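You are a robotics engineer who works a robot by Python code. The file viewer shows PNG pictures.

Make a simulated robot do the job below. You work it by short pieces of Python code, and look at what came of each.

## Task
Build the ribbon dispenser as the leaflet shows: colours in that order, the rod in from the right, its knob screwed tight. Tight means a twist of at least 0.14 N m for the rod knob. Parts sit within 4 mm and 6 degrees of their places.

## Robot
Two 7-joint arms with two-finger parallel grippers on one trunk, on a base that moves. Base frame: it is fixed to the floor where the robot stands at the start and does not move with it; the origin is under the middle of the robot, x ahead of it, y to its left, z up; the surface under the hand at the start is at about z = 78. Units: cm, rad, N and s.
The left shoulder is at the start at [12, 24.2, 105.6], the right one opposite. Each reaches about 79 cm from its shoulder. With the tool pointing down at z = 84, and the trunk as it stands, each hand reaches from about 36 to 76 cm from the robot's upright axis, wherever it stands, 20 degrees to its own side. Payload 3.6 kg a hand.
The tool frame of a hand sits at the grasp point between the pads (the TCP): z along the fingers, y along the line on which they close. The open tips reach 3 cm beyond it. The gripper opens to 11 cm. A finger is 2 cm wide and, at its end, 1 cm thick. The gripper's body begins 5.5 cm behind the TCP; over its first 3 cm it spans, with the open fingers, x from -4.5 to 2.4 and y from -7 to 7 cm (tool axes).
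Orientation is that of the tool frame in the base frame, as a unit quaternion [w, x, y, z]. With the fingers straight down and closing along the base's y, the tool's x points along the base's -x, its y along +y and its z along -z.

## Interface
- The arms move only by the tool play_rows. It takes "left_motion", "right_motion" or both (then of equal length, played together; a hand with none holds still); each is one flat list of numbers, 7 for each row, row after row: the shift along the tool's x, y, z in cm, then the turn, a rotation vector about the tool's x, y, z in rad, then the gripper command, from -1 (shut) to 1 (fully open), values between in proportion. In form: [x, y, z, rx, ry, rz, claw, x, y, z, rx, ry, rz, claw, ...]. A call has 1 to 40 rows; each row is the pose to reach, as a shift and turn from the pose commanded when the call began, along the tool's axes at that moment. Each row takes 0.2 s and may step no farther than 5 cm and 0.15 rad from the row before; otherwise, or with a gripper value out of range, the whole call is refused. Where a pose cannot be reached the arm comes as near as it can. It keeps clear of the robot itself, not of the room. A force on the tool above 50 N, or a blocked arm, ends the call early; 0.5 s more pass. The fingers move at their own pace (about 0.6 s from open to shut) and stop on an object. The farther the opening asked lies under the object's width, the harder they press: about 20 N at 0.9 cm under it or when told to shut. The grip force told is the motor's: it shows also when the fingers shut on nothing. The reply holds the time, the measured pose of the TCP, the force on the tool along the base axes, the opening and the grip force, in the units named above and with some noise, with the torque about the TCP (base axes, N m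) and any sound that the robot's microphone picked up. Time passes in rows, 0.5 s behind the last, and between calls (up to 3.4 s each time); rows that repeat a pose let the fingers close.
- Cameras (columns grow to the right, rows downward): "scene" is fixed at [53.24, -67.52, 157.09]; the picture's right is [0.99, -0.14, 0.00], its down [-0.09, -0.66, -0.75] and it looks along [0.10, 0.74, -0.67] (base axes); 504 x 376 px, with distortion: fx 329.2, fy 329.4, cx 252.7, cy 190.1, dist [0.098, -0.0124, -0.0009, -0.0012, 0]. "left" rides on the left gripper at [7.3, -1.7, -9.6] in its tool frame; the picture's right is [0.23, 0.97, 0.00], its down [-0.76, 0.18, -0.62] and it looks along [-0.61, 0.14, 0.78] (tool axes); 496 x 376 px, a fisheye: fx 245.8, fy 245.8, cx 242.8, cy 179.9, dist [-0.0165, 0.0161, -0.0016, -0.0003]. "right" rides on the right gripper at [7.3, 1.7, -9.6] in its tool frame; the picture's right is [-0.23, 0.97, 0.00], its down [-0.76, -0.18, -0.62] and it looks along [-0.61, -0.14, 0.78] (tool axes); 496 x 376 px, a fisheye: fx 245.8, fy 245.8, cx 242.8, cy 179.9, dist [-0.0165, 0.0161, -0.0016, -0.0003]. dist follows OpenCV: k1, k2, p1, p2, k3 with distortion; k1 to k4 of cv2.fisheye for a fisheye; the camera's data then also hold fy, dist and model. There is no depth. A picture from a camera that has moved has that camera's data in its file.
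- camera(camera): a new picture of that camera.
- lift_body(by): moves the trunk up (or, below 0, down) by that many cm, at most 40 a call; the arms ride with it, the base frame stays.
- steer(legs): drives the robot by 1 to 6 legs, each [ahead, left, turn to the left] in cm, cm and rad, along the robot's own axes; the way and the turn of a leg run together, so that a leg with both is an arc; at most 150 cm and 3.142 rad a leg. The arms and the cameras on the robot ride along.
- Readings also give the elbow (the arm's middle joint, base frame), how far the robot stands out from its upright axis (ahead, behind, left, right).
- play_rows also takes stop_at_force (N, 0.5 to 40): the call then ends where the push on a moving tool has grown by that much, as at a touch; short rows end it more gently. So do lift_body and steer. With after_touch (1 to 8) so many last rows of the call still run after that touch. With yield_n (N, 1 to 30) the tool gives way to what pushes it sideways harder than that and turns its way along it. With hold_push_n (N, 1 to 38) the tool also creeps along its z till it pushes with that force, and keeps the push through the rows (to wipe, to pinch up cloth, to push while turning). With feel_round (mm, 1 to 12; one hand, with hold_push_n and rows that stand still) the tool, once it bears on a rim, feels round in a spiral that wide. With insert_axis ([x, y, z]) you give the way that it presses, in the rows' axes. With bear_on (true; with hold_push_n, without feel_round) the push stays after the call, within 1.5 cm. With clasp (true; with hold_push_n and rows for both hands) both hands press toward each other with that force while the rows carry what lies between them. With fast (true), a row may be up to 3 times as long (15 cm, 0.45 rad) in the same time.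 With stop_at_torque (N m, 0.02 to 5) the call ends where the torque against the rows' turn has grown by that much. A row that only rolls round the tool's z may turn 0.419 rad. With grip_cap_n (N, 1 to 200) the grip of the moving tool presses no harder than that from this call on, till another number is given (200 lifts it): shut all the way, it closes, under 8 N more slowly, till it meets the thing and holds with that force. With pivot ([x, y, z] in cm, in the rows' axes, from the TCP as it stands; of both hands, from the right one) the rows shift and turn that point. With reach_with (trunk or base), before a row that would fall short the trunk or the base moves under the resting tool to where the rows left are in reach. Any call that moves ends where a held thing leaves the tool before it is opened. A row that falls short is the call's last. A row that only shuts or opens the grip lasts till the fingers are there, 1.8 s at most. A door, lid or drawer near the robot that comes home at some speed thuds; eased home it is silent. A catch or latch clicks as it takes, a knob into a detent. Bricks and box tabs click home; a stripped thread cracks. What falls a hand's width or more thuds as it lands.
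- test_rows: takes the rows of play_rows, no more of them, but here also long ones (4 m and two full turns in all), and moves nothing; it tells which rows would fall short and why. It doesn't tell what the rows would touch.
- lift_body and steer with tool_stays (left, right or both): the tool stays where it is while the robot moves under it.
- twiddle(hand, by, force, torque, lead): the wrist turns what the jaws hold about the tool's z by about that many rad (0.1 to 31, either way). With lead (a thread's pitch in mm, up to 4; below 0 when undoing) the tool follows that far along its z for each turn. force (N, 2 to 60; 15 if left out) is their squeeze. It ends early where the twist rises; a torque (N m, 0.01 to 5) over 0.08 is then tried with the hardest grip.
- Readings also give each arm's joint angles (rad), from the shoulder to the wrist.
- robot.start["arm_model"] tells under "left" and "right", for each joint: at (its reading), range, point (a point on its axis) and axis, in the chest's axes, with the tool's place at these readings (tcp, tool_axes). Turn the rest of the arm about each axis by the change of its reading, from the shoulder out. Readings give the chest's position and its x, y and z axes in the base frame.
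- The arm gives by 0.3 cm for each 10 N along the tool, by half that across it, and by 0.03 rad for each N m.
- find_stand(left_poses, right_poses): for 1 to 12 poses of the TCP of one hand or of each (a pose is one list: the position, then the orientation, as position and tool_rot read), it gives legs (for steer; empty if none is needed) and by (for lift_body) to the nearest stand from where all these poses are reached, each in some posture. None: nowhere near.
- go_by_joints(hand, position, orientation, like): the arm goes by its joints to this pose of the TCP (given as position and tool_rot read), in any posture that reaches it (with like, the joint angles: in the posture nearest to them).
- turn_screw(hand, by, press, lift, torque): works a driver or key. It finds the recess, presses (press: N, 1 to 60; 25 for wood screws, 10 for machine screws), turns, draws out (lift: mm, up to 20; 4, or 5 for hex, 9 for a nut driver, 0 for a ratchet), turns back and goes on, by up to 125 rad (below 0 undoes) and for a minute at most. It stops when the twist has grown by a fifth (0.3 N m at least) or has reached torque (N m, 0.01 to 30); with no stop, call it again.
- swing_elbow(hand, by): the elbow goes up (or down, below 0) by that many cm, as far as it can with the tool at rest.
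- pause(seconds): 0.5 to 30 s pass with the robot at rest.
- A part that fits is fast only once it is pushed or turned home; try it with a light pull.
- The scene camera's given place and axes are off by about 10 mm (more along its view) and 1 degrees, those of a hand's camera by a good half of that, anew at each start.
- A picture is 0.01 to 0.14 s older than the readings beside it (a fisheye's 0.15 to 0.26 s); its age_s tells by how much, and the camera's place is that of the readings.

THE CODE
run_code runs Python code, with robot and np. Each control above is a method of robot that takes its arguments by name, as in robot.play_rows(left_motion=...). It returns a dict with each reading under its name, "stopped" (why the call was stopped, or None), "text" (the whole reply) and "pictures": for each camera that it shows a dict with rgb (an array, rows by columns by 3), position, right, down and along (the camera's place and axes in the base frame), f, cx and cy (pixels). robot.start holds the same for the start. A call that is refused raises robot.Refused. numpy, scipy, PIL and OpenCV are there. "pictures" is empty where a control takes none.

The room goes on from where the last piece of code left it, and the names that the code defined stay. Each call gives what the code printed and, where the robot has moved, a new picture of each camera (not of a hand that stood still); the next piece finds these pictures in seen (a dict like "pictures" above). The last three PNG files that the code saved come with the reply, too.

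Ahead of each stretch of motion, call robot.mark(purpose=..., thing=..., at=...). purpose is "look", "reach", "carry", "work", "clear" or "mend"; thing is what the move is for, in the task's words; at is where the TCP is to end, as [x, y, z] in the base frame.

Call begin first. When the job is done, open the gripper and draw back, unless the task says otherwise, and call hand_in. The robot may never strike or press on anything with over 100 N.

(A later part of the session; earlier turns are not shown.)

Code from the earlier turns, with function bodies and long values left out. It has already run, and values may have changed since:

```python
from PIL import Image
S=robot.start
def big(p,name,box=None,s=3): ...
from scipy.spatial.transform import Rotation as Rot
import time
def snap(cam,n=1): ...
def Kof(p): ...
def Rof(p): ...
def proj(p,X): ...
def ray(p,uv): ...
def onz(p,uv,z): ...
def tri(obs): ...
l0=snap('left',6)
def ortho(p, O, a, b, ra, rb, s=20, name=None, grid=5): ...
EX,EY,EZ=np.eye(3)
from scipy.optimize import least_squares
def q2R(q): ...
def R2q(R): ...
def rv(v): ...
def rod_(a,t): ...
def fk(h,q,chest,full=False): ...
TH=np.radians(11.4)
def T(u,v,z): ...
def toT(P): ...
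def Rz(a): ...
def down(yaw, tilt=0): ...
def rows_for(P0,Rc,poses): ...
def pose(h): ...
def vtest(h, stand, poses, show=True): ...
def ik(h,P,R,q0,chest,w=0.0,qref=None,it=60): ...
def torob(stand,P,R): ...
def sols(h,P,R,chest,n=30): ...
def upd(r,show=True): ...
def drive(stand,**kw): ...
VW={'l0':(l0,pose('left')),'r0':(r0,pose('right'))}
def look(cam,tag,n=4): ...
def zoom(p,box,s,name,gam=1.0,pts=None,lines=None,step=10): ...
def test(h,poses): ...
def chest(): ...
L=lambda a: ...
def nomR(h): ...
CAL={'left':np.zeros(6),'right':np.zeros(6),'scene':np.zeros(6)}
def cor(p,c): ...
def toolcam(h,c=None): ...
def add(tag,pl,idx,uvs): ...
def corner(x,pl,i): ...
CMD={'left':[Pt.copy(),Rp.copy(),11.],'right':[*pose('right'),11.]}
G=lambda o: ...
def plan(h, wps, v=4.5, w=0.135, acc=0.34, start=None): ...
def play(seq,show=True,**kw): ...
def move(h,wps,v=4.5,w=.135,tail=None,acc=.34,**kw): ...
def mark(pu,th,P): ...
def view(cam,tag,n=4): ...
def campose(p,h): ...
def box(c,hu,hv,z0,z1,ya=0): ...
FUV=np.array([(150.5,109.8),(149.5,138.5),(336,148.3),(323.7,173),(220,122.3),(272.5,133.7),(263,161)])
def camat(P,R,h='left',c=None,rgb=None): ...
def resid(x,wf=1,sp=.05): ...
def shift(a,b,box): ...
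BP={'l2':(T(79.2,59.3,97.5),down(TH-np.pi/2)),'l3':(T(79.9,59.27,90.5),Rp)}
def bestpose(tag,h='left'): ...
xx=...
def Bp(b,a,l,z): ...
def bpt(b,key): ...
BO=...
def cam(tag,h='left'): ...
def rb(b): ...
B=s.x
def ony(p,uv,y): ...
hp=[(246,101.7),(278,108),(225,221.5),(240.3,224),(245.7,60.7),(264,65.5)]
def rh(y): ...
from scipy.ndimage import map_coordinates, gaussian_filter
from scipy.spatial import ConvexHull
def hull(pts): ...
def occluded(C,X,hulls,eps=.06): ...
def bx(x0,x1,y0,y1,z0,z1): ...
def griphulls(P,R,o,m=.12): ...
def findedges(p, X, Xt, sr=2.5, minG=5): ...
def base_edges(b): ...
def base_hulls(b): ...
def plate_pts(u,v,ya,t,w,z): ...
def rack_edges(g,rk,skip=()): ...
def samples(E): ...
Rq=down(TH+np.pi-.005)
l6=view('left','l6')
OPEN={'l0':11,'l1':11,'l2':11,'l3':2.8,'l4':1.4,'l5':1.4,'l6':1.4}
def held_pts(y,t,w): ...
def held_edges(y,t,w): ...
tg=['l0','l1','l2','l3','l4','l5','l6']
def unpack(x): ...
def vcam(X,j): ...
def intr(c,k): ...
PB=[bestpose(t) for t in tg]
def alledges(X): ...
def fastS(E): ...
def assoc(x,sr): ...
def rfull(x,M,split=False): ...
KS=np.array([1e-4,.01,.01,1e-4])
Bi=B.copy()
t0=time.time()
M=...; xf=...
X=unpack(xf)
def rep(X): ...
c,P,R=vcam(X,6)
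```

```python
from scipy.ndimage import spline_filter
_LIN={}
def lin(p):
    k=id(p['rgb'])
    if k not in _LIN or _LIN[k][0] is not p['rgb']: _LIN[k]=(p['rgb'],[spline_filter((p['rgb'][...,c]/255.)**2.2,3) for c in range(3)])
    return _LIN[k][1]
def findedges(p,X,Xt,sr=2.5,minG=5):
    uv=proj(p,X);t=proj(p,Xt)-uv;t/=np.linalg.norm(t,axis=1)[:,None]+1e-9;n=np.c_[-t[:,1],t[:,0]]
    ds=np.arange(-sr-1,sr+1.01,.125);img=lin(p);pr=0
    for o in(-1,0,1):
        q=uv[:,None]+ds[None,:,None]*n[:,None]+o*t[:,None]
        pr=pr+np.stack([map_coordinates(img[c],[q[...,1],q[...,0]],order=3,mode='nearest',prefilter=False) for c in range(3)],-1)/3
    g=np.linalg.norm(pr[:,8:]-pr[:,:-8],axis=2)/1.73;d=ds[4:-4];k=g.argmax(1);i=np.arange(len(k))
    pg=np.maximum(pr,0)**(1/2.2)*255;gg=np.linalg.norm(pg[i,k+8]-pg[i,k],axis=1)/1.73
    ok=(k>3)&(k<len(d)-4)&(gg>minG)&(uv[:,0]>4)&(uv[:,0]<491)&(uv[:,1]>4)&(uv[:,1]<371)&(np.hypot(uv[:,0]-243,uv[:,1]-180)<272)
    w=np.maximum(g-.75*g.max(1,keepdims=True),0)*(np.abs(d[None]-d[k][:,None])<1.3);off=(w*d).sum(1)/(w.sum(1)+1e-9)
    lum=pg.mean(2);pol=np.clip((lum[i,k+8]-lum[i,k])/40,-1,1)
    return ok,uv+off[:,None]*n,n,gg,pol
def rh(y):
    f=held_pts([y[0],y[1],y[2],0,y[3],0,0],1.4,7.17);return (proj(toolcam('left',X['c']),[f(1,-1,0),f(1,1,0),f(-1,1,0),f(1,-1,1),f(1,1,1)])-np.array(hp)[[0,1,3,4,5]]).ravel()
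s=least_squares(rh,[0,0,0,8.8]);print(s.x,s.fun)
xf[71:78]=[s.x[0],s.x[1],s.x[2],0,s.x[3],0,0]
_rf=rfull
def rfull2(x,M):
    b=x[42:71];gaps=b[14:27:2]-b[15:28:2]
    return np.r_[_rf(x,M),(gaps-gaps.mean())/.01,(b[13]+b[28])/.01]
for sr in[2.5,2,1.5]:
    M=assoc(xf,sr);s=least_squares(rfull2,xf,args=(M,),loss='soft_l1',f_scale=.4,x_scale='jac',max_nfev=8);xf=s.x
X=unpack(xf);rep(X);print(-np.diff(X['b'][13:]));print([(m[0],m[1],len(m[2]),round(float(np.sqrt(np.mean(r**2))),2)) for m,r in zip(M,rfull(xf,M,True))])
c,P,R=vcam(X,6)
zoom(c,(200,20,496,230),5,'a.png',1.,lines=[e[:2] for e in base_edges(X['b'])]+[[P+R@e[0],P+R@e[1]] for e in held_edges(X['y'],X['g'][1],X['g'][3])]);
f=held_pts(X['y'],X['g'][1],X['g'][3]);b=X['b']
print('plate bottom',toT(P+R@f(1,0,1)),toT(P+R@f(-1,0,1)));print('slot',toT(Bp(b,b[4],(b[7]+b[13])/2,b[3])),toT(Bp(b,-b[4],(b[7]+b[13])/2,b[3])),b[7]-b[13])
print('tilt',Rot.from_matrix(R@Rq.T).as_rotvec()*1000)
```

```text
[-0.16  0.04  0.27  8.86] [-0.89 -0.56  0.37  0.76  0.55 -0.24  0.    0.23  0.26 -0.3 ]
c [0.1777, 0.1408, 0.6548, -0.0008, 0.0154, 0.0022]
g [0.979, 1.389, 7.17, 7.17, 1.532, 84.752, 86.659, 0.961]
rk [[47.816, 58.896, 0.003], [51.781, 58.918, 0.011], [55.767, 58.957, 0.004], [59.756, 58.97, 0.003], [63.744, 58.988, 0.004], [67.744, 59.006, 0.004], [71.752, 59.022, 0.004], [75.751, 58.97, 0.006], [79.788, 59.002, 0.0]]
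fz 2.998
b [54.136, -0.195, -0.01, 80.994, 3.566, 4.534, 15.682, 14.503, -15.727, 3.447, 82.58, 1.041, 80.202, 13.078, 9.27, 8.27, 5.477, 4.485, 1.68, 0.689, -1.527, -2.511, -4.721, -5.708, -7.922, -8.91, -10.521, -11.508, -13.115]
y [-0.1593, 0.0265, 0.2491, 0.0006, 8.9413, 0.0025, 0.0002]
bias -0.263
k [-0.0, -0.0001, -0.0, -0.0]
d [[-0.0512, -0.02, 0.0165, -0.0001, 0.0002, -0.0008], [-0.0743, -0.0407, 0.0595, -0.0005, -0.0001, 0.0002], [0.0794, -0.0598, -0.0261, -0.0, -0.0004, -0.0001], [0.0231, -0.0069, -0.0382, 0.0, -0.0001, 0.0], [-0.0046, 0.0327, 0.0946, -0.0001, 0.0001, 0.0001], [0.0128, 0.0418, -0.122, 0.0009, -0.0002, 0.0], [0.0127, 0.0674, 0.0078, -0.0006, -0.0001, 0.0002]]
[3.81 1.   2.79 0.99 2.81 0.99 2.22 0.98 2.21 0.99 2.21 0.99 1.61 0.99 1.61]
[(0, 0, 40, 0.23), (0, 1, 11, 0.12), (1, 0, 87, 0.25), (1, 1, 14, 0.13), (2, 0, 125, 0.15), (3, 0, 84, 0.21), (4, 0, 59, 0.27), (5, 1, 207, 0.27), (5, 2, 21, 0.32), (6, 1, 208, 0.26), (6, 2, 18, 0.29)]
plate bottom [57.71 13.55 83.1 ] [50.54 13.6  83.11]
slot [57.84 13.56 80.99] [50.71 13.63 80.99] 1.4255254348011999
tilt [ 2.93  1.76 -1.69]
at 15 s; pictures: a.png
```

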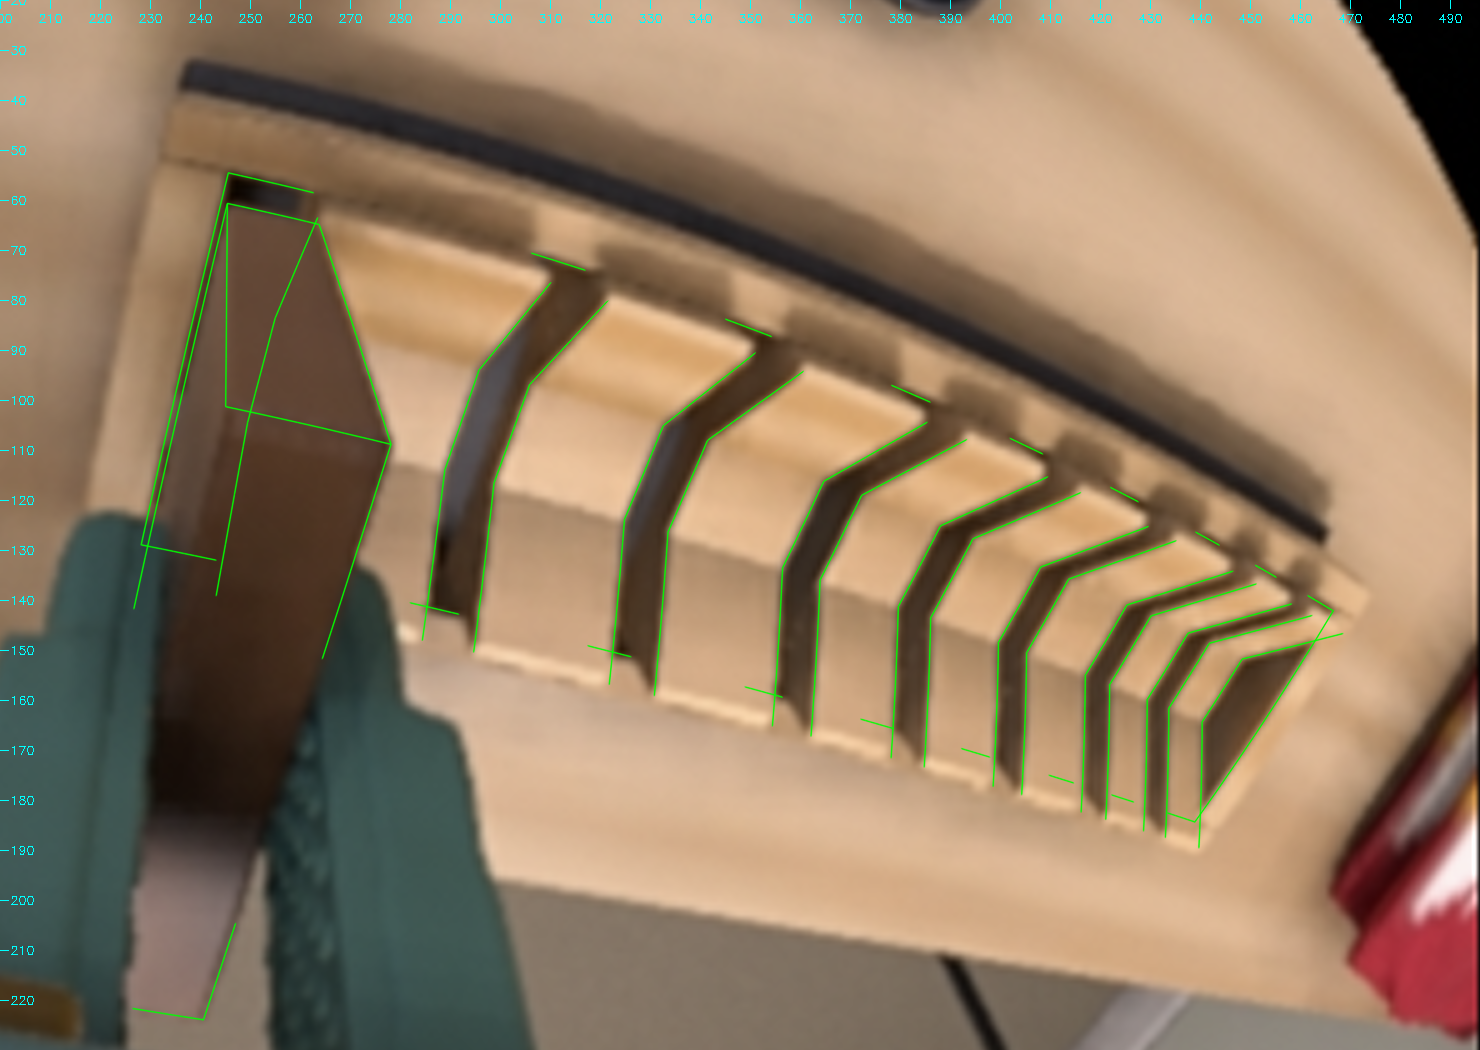

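```python
CAL['left']=X['c'].copy();RACK=X['rk'].copy();B=X['b'].copy();GG=X['g'].copy()
Rq=down(TH+np.pi-.008)
mark('carry','end plate',T(54.4,13.52,87.6))
r=move('left',[(T(54.4,13.52,92.1),Rq,0),(T(54.4,13.52,89.0),Rq,0)],v=.4,acc=.5,stop_at_force=5)
print(r['text'][:300])
l7=view('left','l7');zoom(l7,(200,25,360,185),7,'b.png',.8,step=5);
```

```text
t 17.2 stopped: stopped in row 10 (left hand): the force on the tool changed by as much as was asked; the commanded pose now lies on the row's line, as far along as the tool got
  left T [54.34 13.56 89.69] F [0.3, -0.2, 0.8] M [0.01, 0.0, -0.03] open 1.38 19.3 q [ 1.67  0.63 -1.26  2.12  2.38 -2.29 -0.35]
  right T [ 41.82 -34.6  106.85] F [0.5, -0.2, 0.0] M [-0.01, 0.02, 0.0] open 11.0 0.1 q [ 2.38  0.88 -1.73  1.37 -2.2   2.4   2.74]
   left joints allow a turn about the tool's z of : [2.967, -4.363]
   stopped in row 10 (left hand) : the force on the tool changed by as much as was asked; the commanded pose now lies on the row's line, as far along as the tool got
time_s: 17.2
left_position: [50.59, 24.03, 89.69]
left_tool_rot: [-0.001, 0.995, 0.096, 0.002]
left_ft_force: [0.3, -0.2, 0.8]
left_torque: [0.01, 0.0, -0.03]
left_opening: 1.38
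left_gripper_force: 19.3
left_joint angles: [1.674, 0.627, -1.264, 2.115, 2.381, -2.295, -0.347]
left_elbow: [53.31, 51.98
at 17 s; pictures: scene, left, b.png
```

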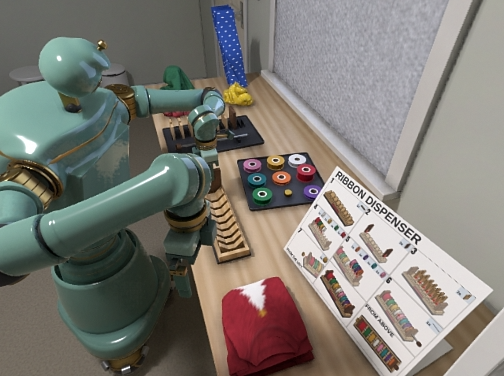

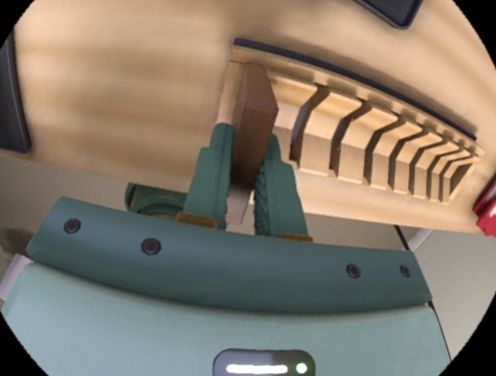

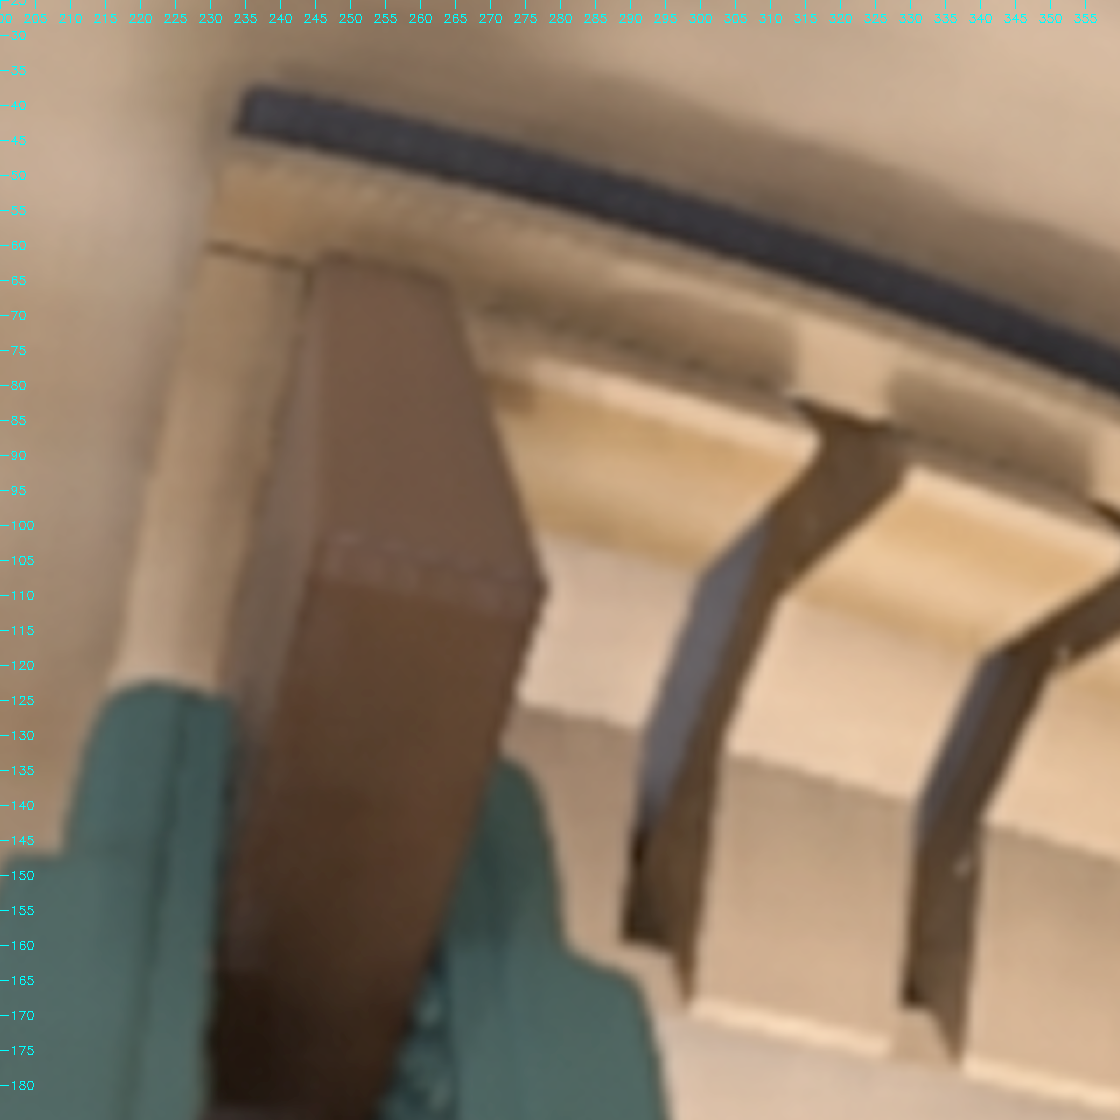

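```python
tg.append('l7');OPEN['l7']=1.4;BP['l7']=(T(54.39,13.52,89.72),Rq);PB=[bestpose(t) for t in tg];xf=np.r_[xf,np.zeros(6)]
def rfull3(x,M):
    X=unpack(x);c,P,R=vcam(X,7);f=held_pts(X['y'],X['g'][1],X['g'][3])
    return np.r_[rfull2(x,M),((P+R@f(1,0,1))[2]-X['b'][3]-.03)/.03,(X['b'][7]-X['b'][13]-(X['b'][14]-X['b'][15])-.4)/.02]
for sr in[3,2,1.5]:
    M=assoc(xf,sr);s=least_squares(rfull3,xf,args=(M,),loss='soft_l1',f_scale=.4,x_scale='jac',max_nfev=10);xf=s.x
X=unpack(xf);rep(X);print(-np.diff(X['b'][13:]));print([(m[0],m[1],len(m[2]),round(float(np.sqrt(np.mean(r**2))),2)) for m,r in zip(M,rfull(xf,M,True))],s.fun[-2:])
c,P,R=vcam(X,7)
zoom(c,(200,20,496,230),5,'a.png',1.,lines=[e[:2] for e in base_edges(X['b'])]+[[P+R@e[0],P+R@e[1]] for e in held_edges(X['y'],X['g'][1],X['g'][3])]);
f=held_pts(X['y'],X['g'][1],X['g'][3]);b=X['b']
print('plate bottom',toT(P+R@f(1,0,1)),toT(P+R@f(-1,0,1)));print('slot',toT(Bp(b,b[4],(b[7]+b[13])/2,b[3])),toT(Bp(b,-b[4],(b[7]+b[13])/2,b[3])),b[7]-b[13])
```

```text
c [0.1656, 0.1292, 0.6436, -0.0004, 0.015, 0.0021]
g [0.938, 1.36, 7.146, 7.123, 1.572, 84.725, 86.72, 0.965]
rk [[47.764, 58.893, 0.004], [51.74, 58.929, 0.011], [55.726, 58.968, 0.004], [59.723, 58.98, 0.003], [63.719, 58.995, 0.003], [67.723, 59.014, 0.004], [71.735, 59.03, 0.003], [75.751, 59.019, 0.003], [79.779, 59.05, 0.002]]
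fz 3.002
b [54.136, -0.237, -0.007, 80.993, 3.635, 4.532, 15.693, 14.52, -15.696, 3.432, 82.653, 1.042, 80.283, 12.982, 9.352, 8.285, 5.573, 4.508, 1.792, 0.728, -1.4, -2.464, -4.586, -5.649, -7.777, -8.84, -10.37, -11.433, -12.981]
y [0.0344, -0.0418, -0.1991, -0.0037, 8.8779, 0.0037, 0.0006]
bias -0.075
k [-0.0, 0.0, -0.0, -0.0]
d [[-0.0864, -0.0473, 0.0082, -0.0004, 0.0002, -0.0003], [-0.1091, -0.0563, 0.1099, -0.001, 0.0001, 0.0003], [0.0742, -0.0404, -0.007, -0.0, -0.0005, 0.0], [0.0219, 0.0008, -0.0409, 0.0, -0.0002, -0.0001], [-0.0123, 0.0313, 0.077, -0.0, 0.0001, 0.0001], [-0.0016, 0.0195, -0.1567, 0.0003, -0.0001, -0.0001], [-0.0018, 0.0419, 0.0021, -0.0004, -0.0001, -0.0001], [0.1201, 0.0244, -0.0128, -0.0001, 0.0, -0.0002]]
[3.63 1.07 2.71 1.07 2.72 1.06 2.13 1.06 2.12 1.06 2.13 1.06 1.53 1.06 1.55]
[(0, 0, 39, 0.21), (0, 1, 12, 0.12), (1, 0, 87, 0.22), (1, 1, 14, 0.07), (2, 0, 125, 0.14), (3, 0, 85, 0.19), (4, 0, 59, 0.21), (5, 1, 204, 0.27), (5, 2, 22, 0.52), (6, 1, 196, 0.13), (6, 2, 25, 0.71), (7, 1, 197, 0.2), (7, 2, 27, 0.45)] [-0.08  3.56]
plate bottom [58.11 13.6  81.02] [50.99 13.66 81.02]
slot [57.87 13.49 80.99] [50.6  13.54 80.99] 1.5384517757937957
at 17 s; pictures: a.png
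```

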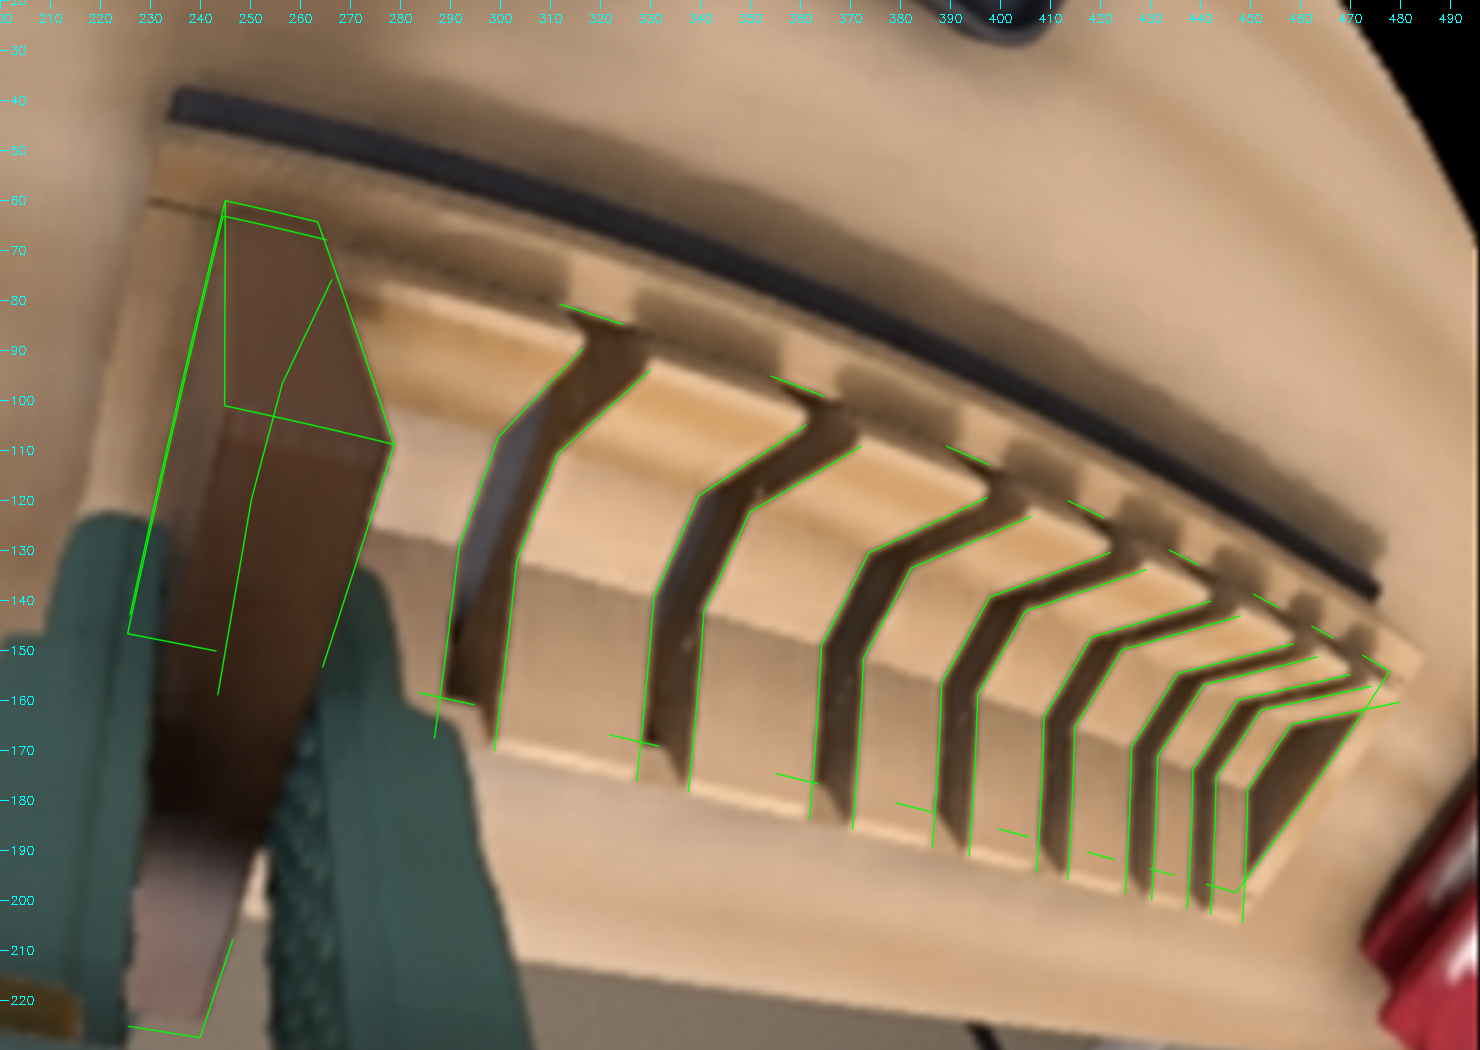

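```python
CAL['left']=X['c'].copy();RACK=X['rk'].copy();B=X['b'].copy();GG=X['g'].copy()
P,R,_=CMD['left'];CMD['left'][1]=Rq
r=move('left',[(P+T(-.1,-.04,.25),Rq,0),(P+T(-.25,-.09,.25),Rq,0),(P+T(-.25,-.09,-3.2),Rq,0)],v=.3,acc=.6,stop_at_force=7)
l8=view('left','l8');zoom(l8,(200,25,360,185),7,'b.png',.8,step=5);
```

```text
t 20.2 stopped: stopped in row 13 (left hand): the force on the tool changed by as much as was asked; the commanded pose now lies on the row's line, as far along as the tool got
  left T [54.22 13.48 87.46] F [0.5, -0.2, 3.1] M [0.03, -0.03, 0.03] open 1.38 20.0 q [ 1.61  0.62 -1.27  2.12  2.3  -2.27 -0.37]
  right T [ 41.83 -34.6  106.84] F [-0.8, 0.6, -0.3] M [0.01, 0.02, 0.0] open 11.0 0.0 q [ 2.38  0.88 -1.73  1.37 -2.2   2.4   2.74]
   left joints allow a turn about the tool's z of : [2.967, -4.189]
   stopped in row 13 (left hand) : the force on the tool changed by as much as was asked; the commanded pose now lies on the row's line, as far along as the tool got
at 20 s; pictures: scene, left, b.png
```

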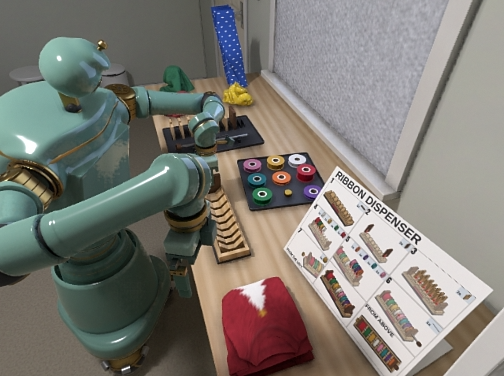

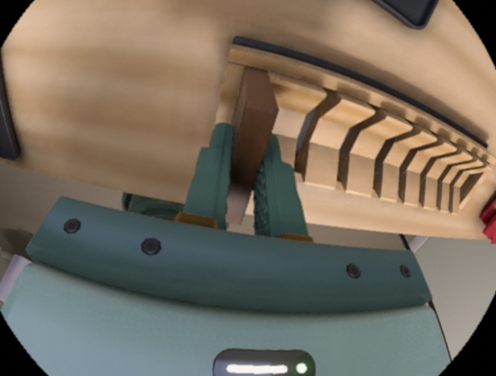

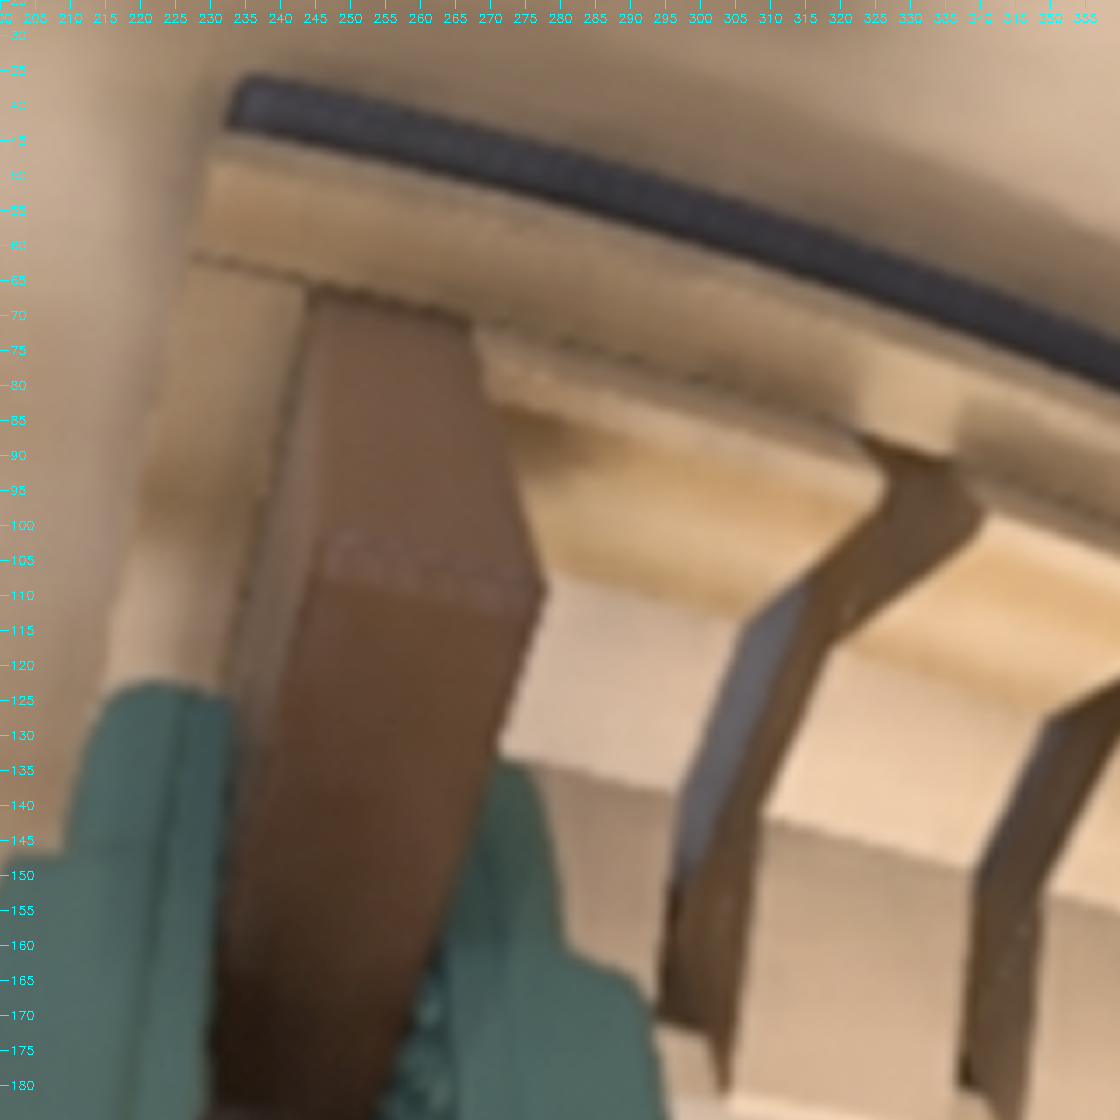

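```python
def onplane(p,uv,P0,n):
    d=ray(p,uv);t=((P0-p['position'])@n)/(d@n);return p['position']+d*t[:,None]
BP['l8']=(T(54.14,13.46,87.46),Rq)
BU=Bp(B,1,0,0)-Bp(B,0,0,0);BV=Bp(B,0,1,0)-Bp(B,0,0,0)
c5=vcam(X,5)[0];c1=vcam(X,1)[0];c0=vcam(X,0)[0]
print('floor/near wall',toT(onplane(c5,[(223,110.7),(232,112.3),(308,137)],Bp(B,-B[4],0,0),BU)))
print('end face',toT(onplane(c1,[(43.3,77),(41.5,81),(35,84.5),(67,123),(64,121.5),(57.7,127.7)],Bp(B,0,B[6],0),BV)))
print('front face',toT(onplane(c0,[(100.5,113.7),(99,118),(93.7,123.5)],Bp(B,-B[5],0,0),BU)))
print('far face',toT(onplane(cam('l8'),[(235,35.3),(232.3,43),(230,48)],Bp(B,B[5],0,0),BU)))
print('floor side',toT(onplane(vcam(X,7)[0],[(309,99),(299.5,128)],Bp(B,0,B[15],0),BV)))
```

```text
floor/near wall [[50.61 14.15 78.88]
 [50.6  13.14 78.81]
 [50.54  4.56 80.6 ]]
end face [[49.2  15.49 78.08]
 [49.72 15.49 78.94]
 [49.71 15.49 80.76]
 [59.3  15.42 78.15]
 [58.69 15.42 78.65]
 [58.82 15.42 80.86]]
front face [[49.71 14.55 76.78]
 [49.72 15.33 78.67]
 [49.72 15.48 80.78]]
far face [[58.78 15.43 72.1 ]
 [58.78 15.34 78.7 ]
 [58.78 15.33 81.42]]
floor side [[55.72  8.04 78.68]
 [52.89  8.06 78.98]]
at 20 s; pictures: none, as the robot has not moved
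```

```python
tc=toolcam('left');p8=VW['l8'][0]
a=zoom(p8,(165,110,245,235),8,None,.7,step=5);b=zoom(p8,(245,120,325,245),8,None,.7,step=5);Image.fromarray(np.hstack([a,b])).save('a.png')
for x_ in[.96,.8]:
    print(x_,onplane(tc,[(233,125.5),(211,136),(209,147),(200.7,147.3),(196,165),(184,209),(175.5,217),(225,215)],np.array([x_,0,0]),EX))
print(onplane(tc,[(279,146),(280.5,160),(290.5,164),(297,200),(307,233),(313,240)],np.array([.9,0,0]),EX))
```

```text
0.96 [[ 0.96 -0.79  2.9 ]
 [ 0.96 -1.8   1.28]
 [ 0.96 -1.77  0.26]
 [ 0.96 -2.13  0.1 ]
 [ 0.96 -2.11 -1.26]
 [ 0.96 -2.11 -3.72]
 [ 0.96 -2.31 -4.13]
 [ 0.96 -0.76 -3.67]]
0.8 [[ 0.8  -0.78  3.23]
 [ 0.8  -1.82  1.57]
 [ 0.8  -1.78  0.51]
 [ 0.8  -2.15  0.36]
 [ 0.8  -2.13 -1.04]
 [ 0.8  -2.13 -3.57]
 [ 0.8  -2.33 -3.99]
 [ 0.8  -0.74 -3.52]]
[[ 0.9   1.71  1.78]
 [ 0.9   1.63  0.45]
 [ 0.9   2.11  0.28]
 [ 0.9   2.02 -2.22]
 [ 0.9   2.14 -3.88]
 [ 0.9   2.32 -4.17]]
at 20 s; pictures: a.png
```

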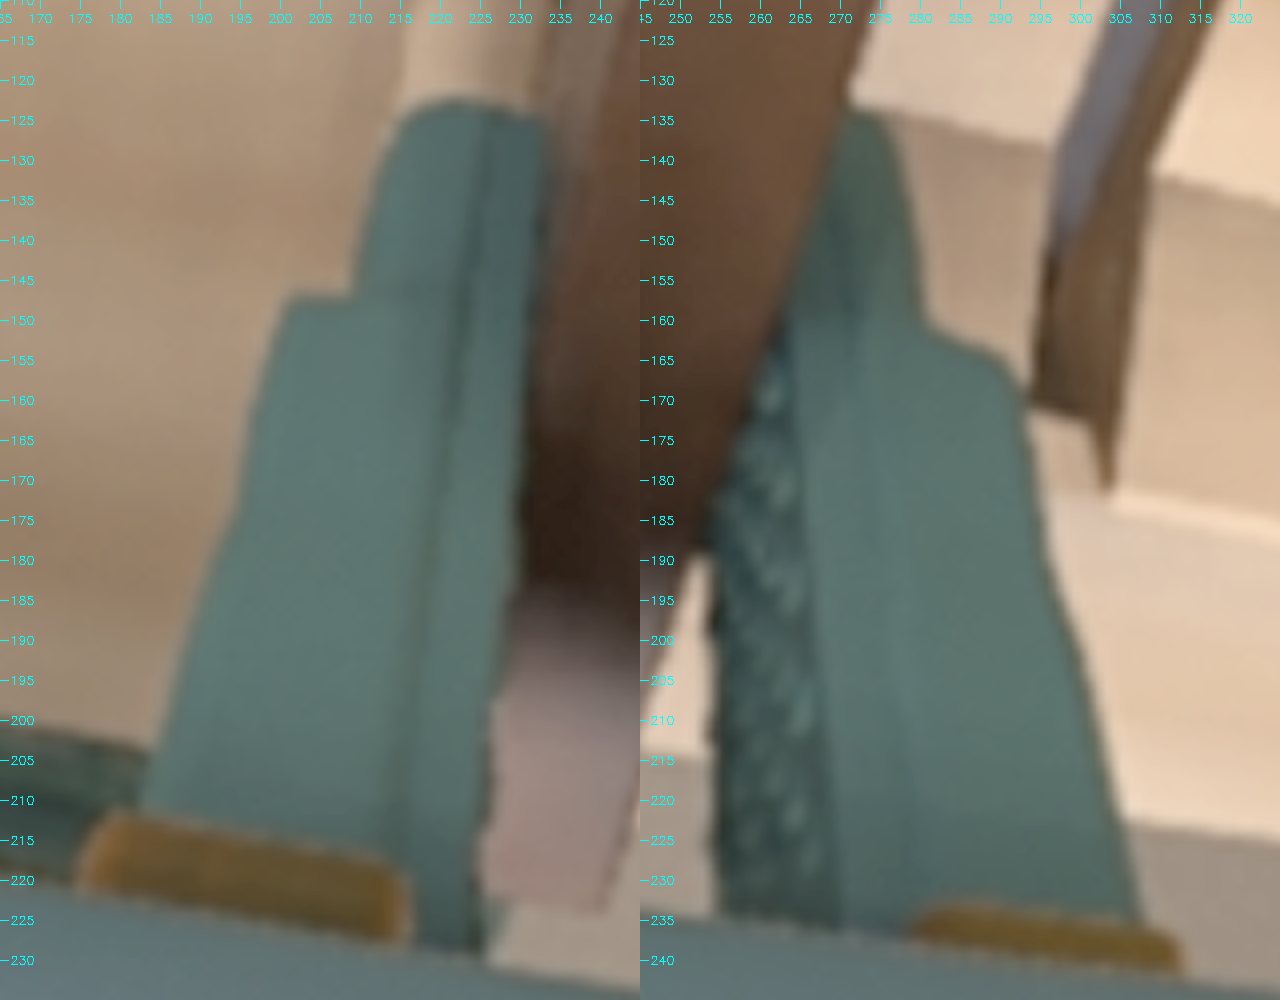

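```python
def play(seq,show=True,**kw):
    n=max(len(v) for v in seq.values());seq={h:v+[v[-1]]*(n-len(v)) for h,v in seq.items()}
    for i in range(0,n,40):
        a={h+'_motion':rows_for(CMD[h][0],CMD[h][1],[(p,R,G(o)) for p,R,o in v[i:i+40]]) for h,v in seq.items()}
        r=robot.play_rows(**a,**kw);upd(r,False)
        if show: brief(r,list(seq))
        for h,v in seq.items():
            vv=[tuple(CMD[h])]+v[i:i+40];p,R,o=vv[-1];Pm,Rm=pose(h)
            if 'hold_push_n' in kw or 'yield_n' in kw: CMD[h]=[Pm,Rm,o]
            elif r['stopped']:
                best=None
                for a_,b_ in zip(vv[:-1],vv[1:]):
                    for t in np.linspace(0,1,11):
                        Pk=a_[0]+t*(b_[0]-a_[0]);Rk=rv(t*Rot.from_matrix(b_[1]@a_[1].T).as_rotvec())@a_[1]
                        d=np.linalg.norm(Pk-Pm)+10*Rot.from_matrix(Rk@Rm.T).magnitude()
                        if best is None or d<best[0]: best=(d,Pk,Rk,b_[2])
                CMD[h]=list(best[1:]) if best[0]<.6 else [Pm,Rm,best[3]]
            elif np.linalg.norm(Pm-p)>.9: print('SHORT',toT(Pm-p));CMD[h]=[Pm,Rm,o]
            else: CMD[h]=[np.array(p),R,o]
        if r['stopped']: break
    return r
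def brief(r,hs):
    print('t',r.get('time_s'),'stopped:',(r['stopped'] or '')[:110])
    for h in hs: print('  ',h,'T',toT(r[h+'_position']),'F',toT(r.get(h+'_mean force',r[h+'_ft_force'])),'M',toT(r[h+'_torque']),'open',r[h+'_opening'],r[h+'_gripper_force'],'q',np.array(r[h+'_joint angles']))
    for k in r:
        if k not in S and 'mean force' not in k and 'joints allow' not in k and 'stopped in' not in k: print('   *',k,':',r[k])
def hold(h,os): return [(CMD[h][0],CMD[h][1],o) for o in os]
CMD['left']=[T(54.15,13.43,87.46),Rq,0]
Rp=down(TH+.003-np.pi/2)
Pk=T(RACK[7,0],RACK[7,1]+.03,86.8)
mark('clear','end plate',T(54.15,13.43,93))
P=CMD['left'][0]
s1=hold('left',[2.6])+plan('left',[(P+6*EZ,Rq,2.6,2.5),(Pk+6.5*EZ,Rp,2.6,2.2),(Pk,Rp,2.6)],v=4.2,start=[P,Rq,2.6])
print(len(s1))
mark('reach','end plate',Pk)
r=play({'left':s1+[(Pk,Rp,0)]*2})
l9=view('left','l9');BP['l9']=tuple(CMD['left'][:2])
zoom(l9,(180,20,340,240),5,'a.png',.7);
```

```text
18
t 25.1 stopped: 
   left T [75.65 59.17 86.88] F [-0.49 -0.14 -0.17] M [-0.   -0.01  0.03] open 1.38 19.8 q [ 1.54  1.62 -1.27  1.46  2.19 -1.9  -0.62]
at 25 s; pictures: scene, left, a.png
```

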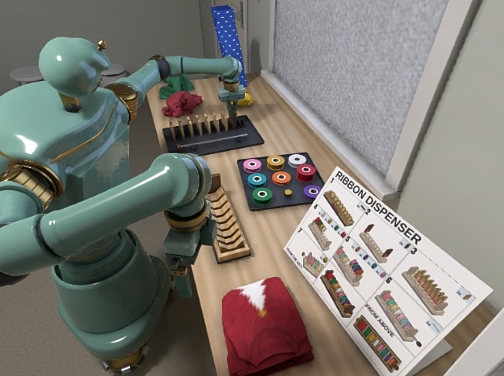

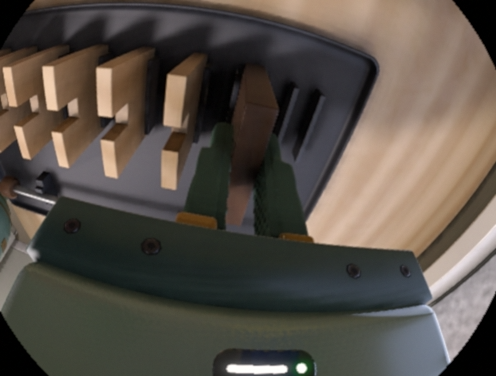

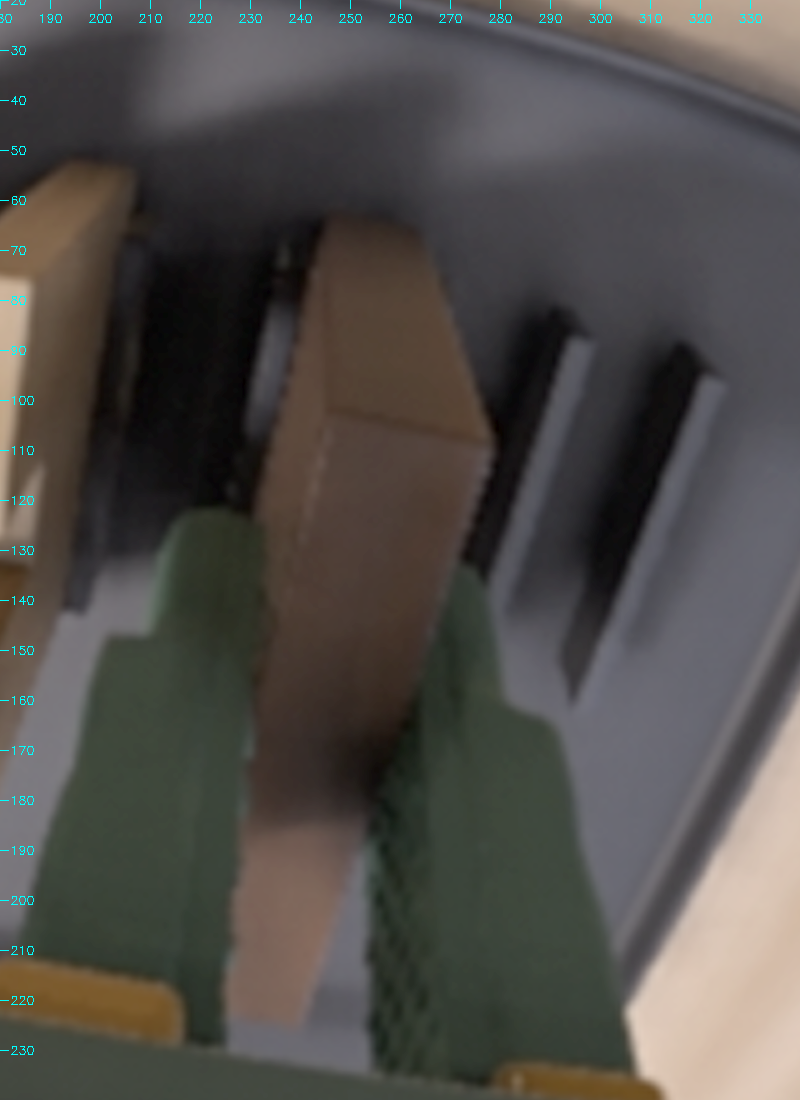

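```python
def slotl(k,b=None):
    b=B if b is None else b
    return (b[7]+b[13])/2 if k==0 else (-b[7]+b[28])/2 if k==8 else (b[12+2*k]+b[13+2*k])/2
Rq=down(TH+np.pi+B[2])
Ph=Bp(B,-.03,slotl(8),91.9)
wps=[(Pk+6.7*EZ,Rp,0,3),(T(74,47,94.5),Rp,0,6),(T(65,10,94.5),down(TH-2.7),0,12),(Ph+1.8*EZ,Rq,0,1.5),(Ph,Rq,0)]
s1=plan('left',wps,v=4.4);print(len(s1));test('left',s1)
mark('carry','end plate',Ph-4.4*EZ)
r=play({'left':s1})
def locate(tag,extra=[],held=None,o=1.4,show=False):
    P,R=bestpose(tag);rgb=VW[tag][0]['rgb'];Xs,D,I=fastS(base_edges(B));d=np.zeros(6)
    for sr in[3.5,2.5,1.5,1.5]:
        Pk,Rk=P+d[:3],rv(d[3:])@R;c=camat(Pk,Rk,'left',None,rgb)
        H=base_hulls(B)+griphulls(Pk,Rk,o)+extra
        if held is not None: H=H+[hull(Pk+held@Rk.T)]
        ok,uv,n,g_,pol=findedges(c,Xs,Xs+D,sr);ok&=~occluded(c['position'],Xs,H)
        def f(d): return np.r_[((proj(camat(P+d[:3],rv(d[3:])@R),Xs[ok])-uv[ok])*n[ok]).sum(1)+.075*pol[ok],d/[.2,.2,.07,.001,.001,.003]*.5]
        s=least_squares(f,d,loss='soft_l1',f_scale=.3,x_scale='jac');d=s.x
    print('locate',ok.sum(),'rms',round(float(np.median(np.abs(s.fun))*1.48),2),'d',toT(d[:3]),d[3:]*1000)
    return P+d[:3],rv(d[3:])@R
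def heldfit(tag,t,w,zb,Ln,pick=None):
    c=toolcam('left');c['rgb']=VW[tag][0]['rgb'];y=np.zeros(3)
    def E(y): 
        f=held_pts([y[0],y[1],zb-Ln,y[2],Ln,0,0],t,w);return [(f(1,-1,1),f(1,1,1),5),(f(1,1,0),f(1,1,1),8),(f(1,-1,1),f(0,-1,1),4),(f(1,-1,0),f(1,1,0),5),(f(1,1,0),f(.4,1,0),3)]
    for sr in[5,3,1.5]:
        Xs,D,I=fastS(E(y));ok,uv,n,g_,pol=findedges(c,Xs,Xs+D,sr,4)
        s=least_squares(lambda y:np.r_[((proj(c,fastS(E(y))[0][ok])-uv[ok])*n[ok]).sum(1),y[2]/.01*.3],y,loss='cauchy',f_scale=.5);y=s.x
    f=held_pts([y[0],y[1],zb-Ln,y[2],Ln,0,0],t,w)
    print('held',y,ok.sum(),'res',[round(float(np.mean(s.fun[:-1][I[ok]==i])),2) if (I[ok]==i).any() else None for i in range(5)],'bottom',f(0,0,1))
    return f,E(y)
PLH=[hull([Bp(B,*p) for p in bx(-3.65,3.65,slotl(0)-.78,slotl(0)+.78,78.7,87.45)])]
def aim(tag,k,f,Eh,o):
    P,R=locate(tag,PLH,np.array([f(*p) for p in bx(-1.05,1.05,-1.25,1.25,0,1.02)]),o)
    e=[Bp(B,s*B[4],slotl(k),0)-(P+R@f(s,0,1)) for s in(1,-1)];sh=(e[0]+e[1])/2;sh[2]=0;yaw=((e[0]-e[1])@BV)/7.15
    print('shift',toT(sh),'yaw',round(yaw,4),'bottom z',(P+R@f(0,0,1))[2])
    zoom(camat(P,R,'left',None,VW[tag][0]['rgb']),(150,20,370,190),6,'a.png',1.,lines=[e[:2] for e in base_edges(B)]+[[P+R@e[0],P+R@e[1]] for e in Eh])
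    return sh,yaw
look('left','l10');BP['l10']=tuple(CMD['left'][:2])
for t_ in['l4','l6','l9','l10']: f,Eh=heldfit(t_,1.37,7.14,8.7,8.6)
sh,yaw=aim('l10',8,f,Eh,1.4)
```

```text
21
every row is in reach
t 29.8 stopped: 
   left T [ 54.1  -14.18  91.96] F [ 0.57  0.29 -0.2 ] M [ 0.01 -0.02  0.02] open 1.38 19.6 q [ 1.77 -0.36 -1.1   0.73  1.99 -2.32 -0.78]
held [-0.08  0.03 -0.  ] 15 res [None, -0.08, 1.39, -0.04, -0.13] bottom [-0.09  0.03  8.7 ]
held [-0.08  0.01  0.  ] 18 res [0.08, 0.08, None, 0.0, 0.12] bottom [-0.05  0.01  8.7 ]
held [-0.13  0.03  0.  ] 18 res [0.43, 0.09, 0.32, -0.01, -0.09] bottom [-0.09  0.03  8.7 ]
held [-0.08 -0.   -0.01] 21 res [0.06, 0.12, -0.98, 0.07, 0.55] bottom [-0.12 -0.    8.7 ]
locate 191 rms 0.15 d [-0.09  0.13  0.13] [ 0.12 -0.07 -0.03]
shift [ 0.21 -0.09  0.  ] yaw -0.0025 bottom z 83.3316568031789
at 30 s; pictures: scene, left, a.png
```

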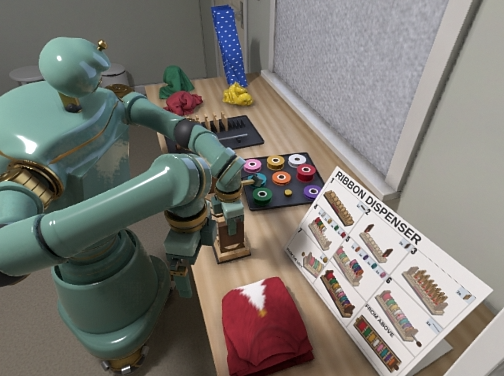

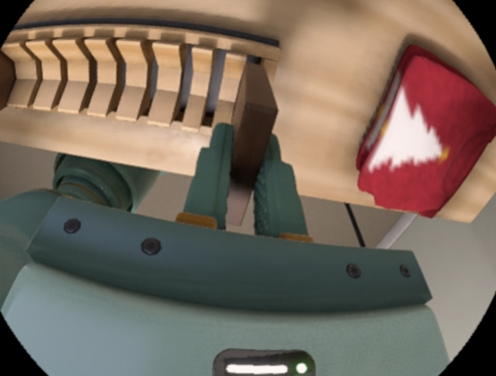

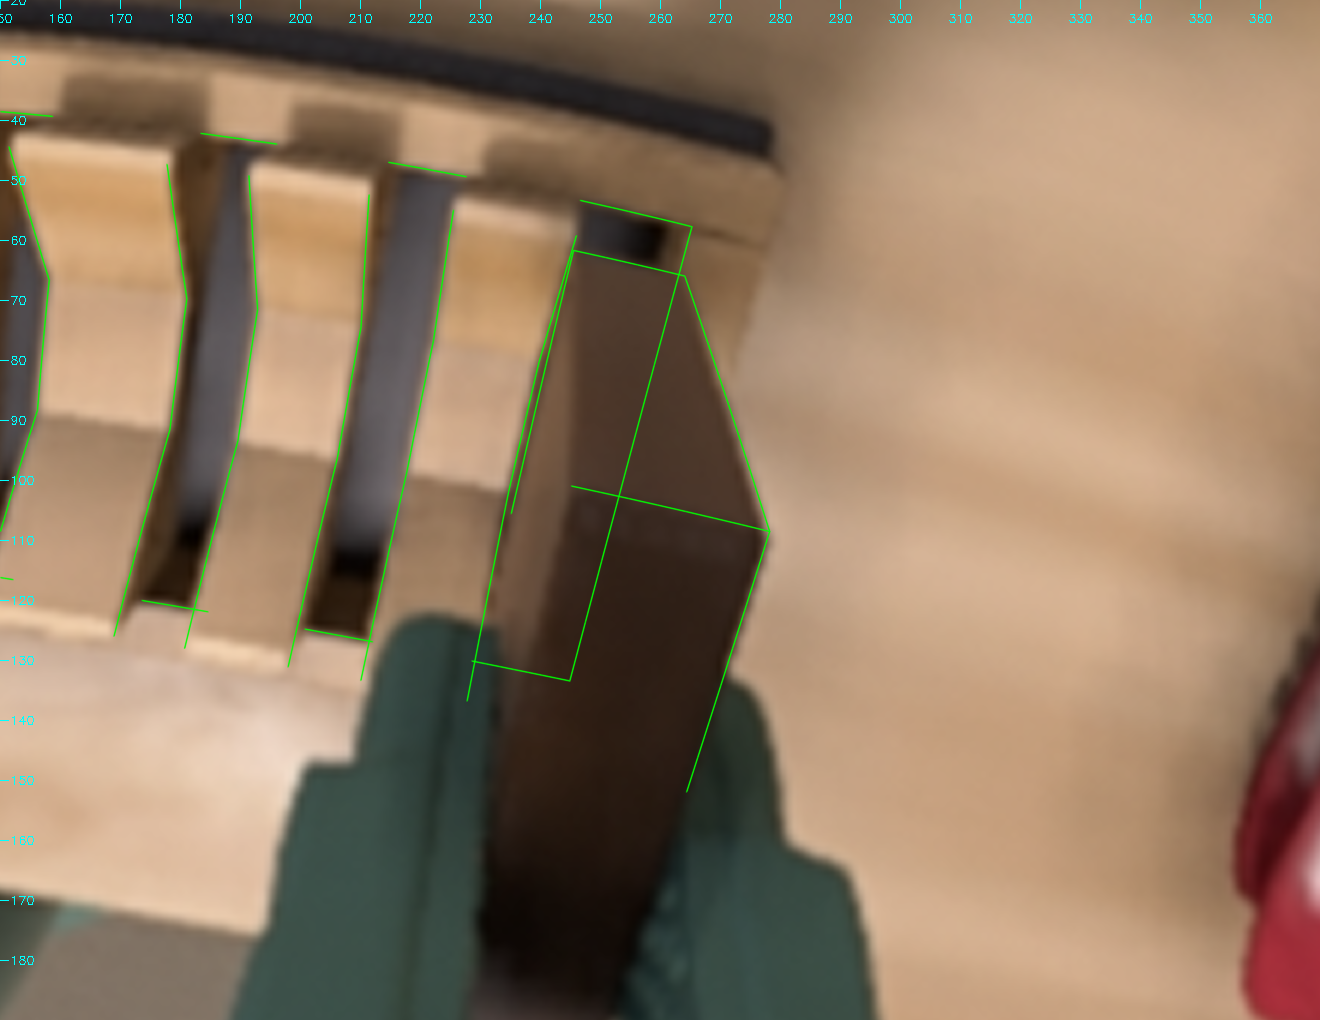

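```python
sv=PLH;PLH=[]
for t_ in['l5','l6','l7','l8']:
    f_,E_=heldfit('l6',1.37,7.14,8.7,8.6);s_,y_=aim(t_,0,f_,E_,1.4);print('=> TCP',toT(BP[t_][0]+s_))
PLH=sv
```

```text
held [-0.08  0.01  0.  ] 18 res [0.08, 0.08, None, 0.0, 0.12] bottom [-0.05  0.01  8.7 ]
locate 200 rms 0.1 d [ 0.02  0.02 -0.18] [-0.02 -0.07 -0.68]
shift [-0.13  0.98  0.  ] yaw -0.0074 bottom z 86.08252171043706
=> TCP [54.27 13.48 95.  ]
held [-0.08  0.01  0.  ] 18 res [0.08, 0.08, None, 0.0, 0.12] bottom [-0.05  0.01  8.7 ]
locate 198 rms 0.1 d [0.01 0.04 0.  ] [-0.6  -0.03 -0.26]
shift [ 0.03 -0.04  0.  ] yaw -0.0003 bottom z 83.5874219689882
=> TCP [54.28 13.46 92.3 ]
held [-0.08  0.01  0.  ] 18 res [0.08, 0.08, None, 0.0, 0.12] bottom [-0.05  0.01  8.7 ]
locate 195 rms 0.11 d [ 0.12  0.   -0.01] [-0.06  0.08  0.19]
shift [-0.25 -0.04  0.  ] yaw -0.0004 bottom z 81.00451359877704
=> TCP [54.14 13.48 89.72]
held [-0.08  0.01  0.  ] 18 res [0.08, 0.08, None, 0.0, 0.12] bottom [-0.05  0.01  8.7 ]
locate 196 rms 0.11 d [0.07 0.02 0.03] [0.07 0.08 0.5 ]
shift [0.06 0.03 0.  ] yaw -0.0012 bottom z 78.79212738042115
=> TCP [54.2  13.49 87.46]
at 30 s; pictures: a.png
```

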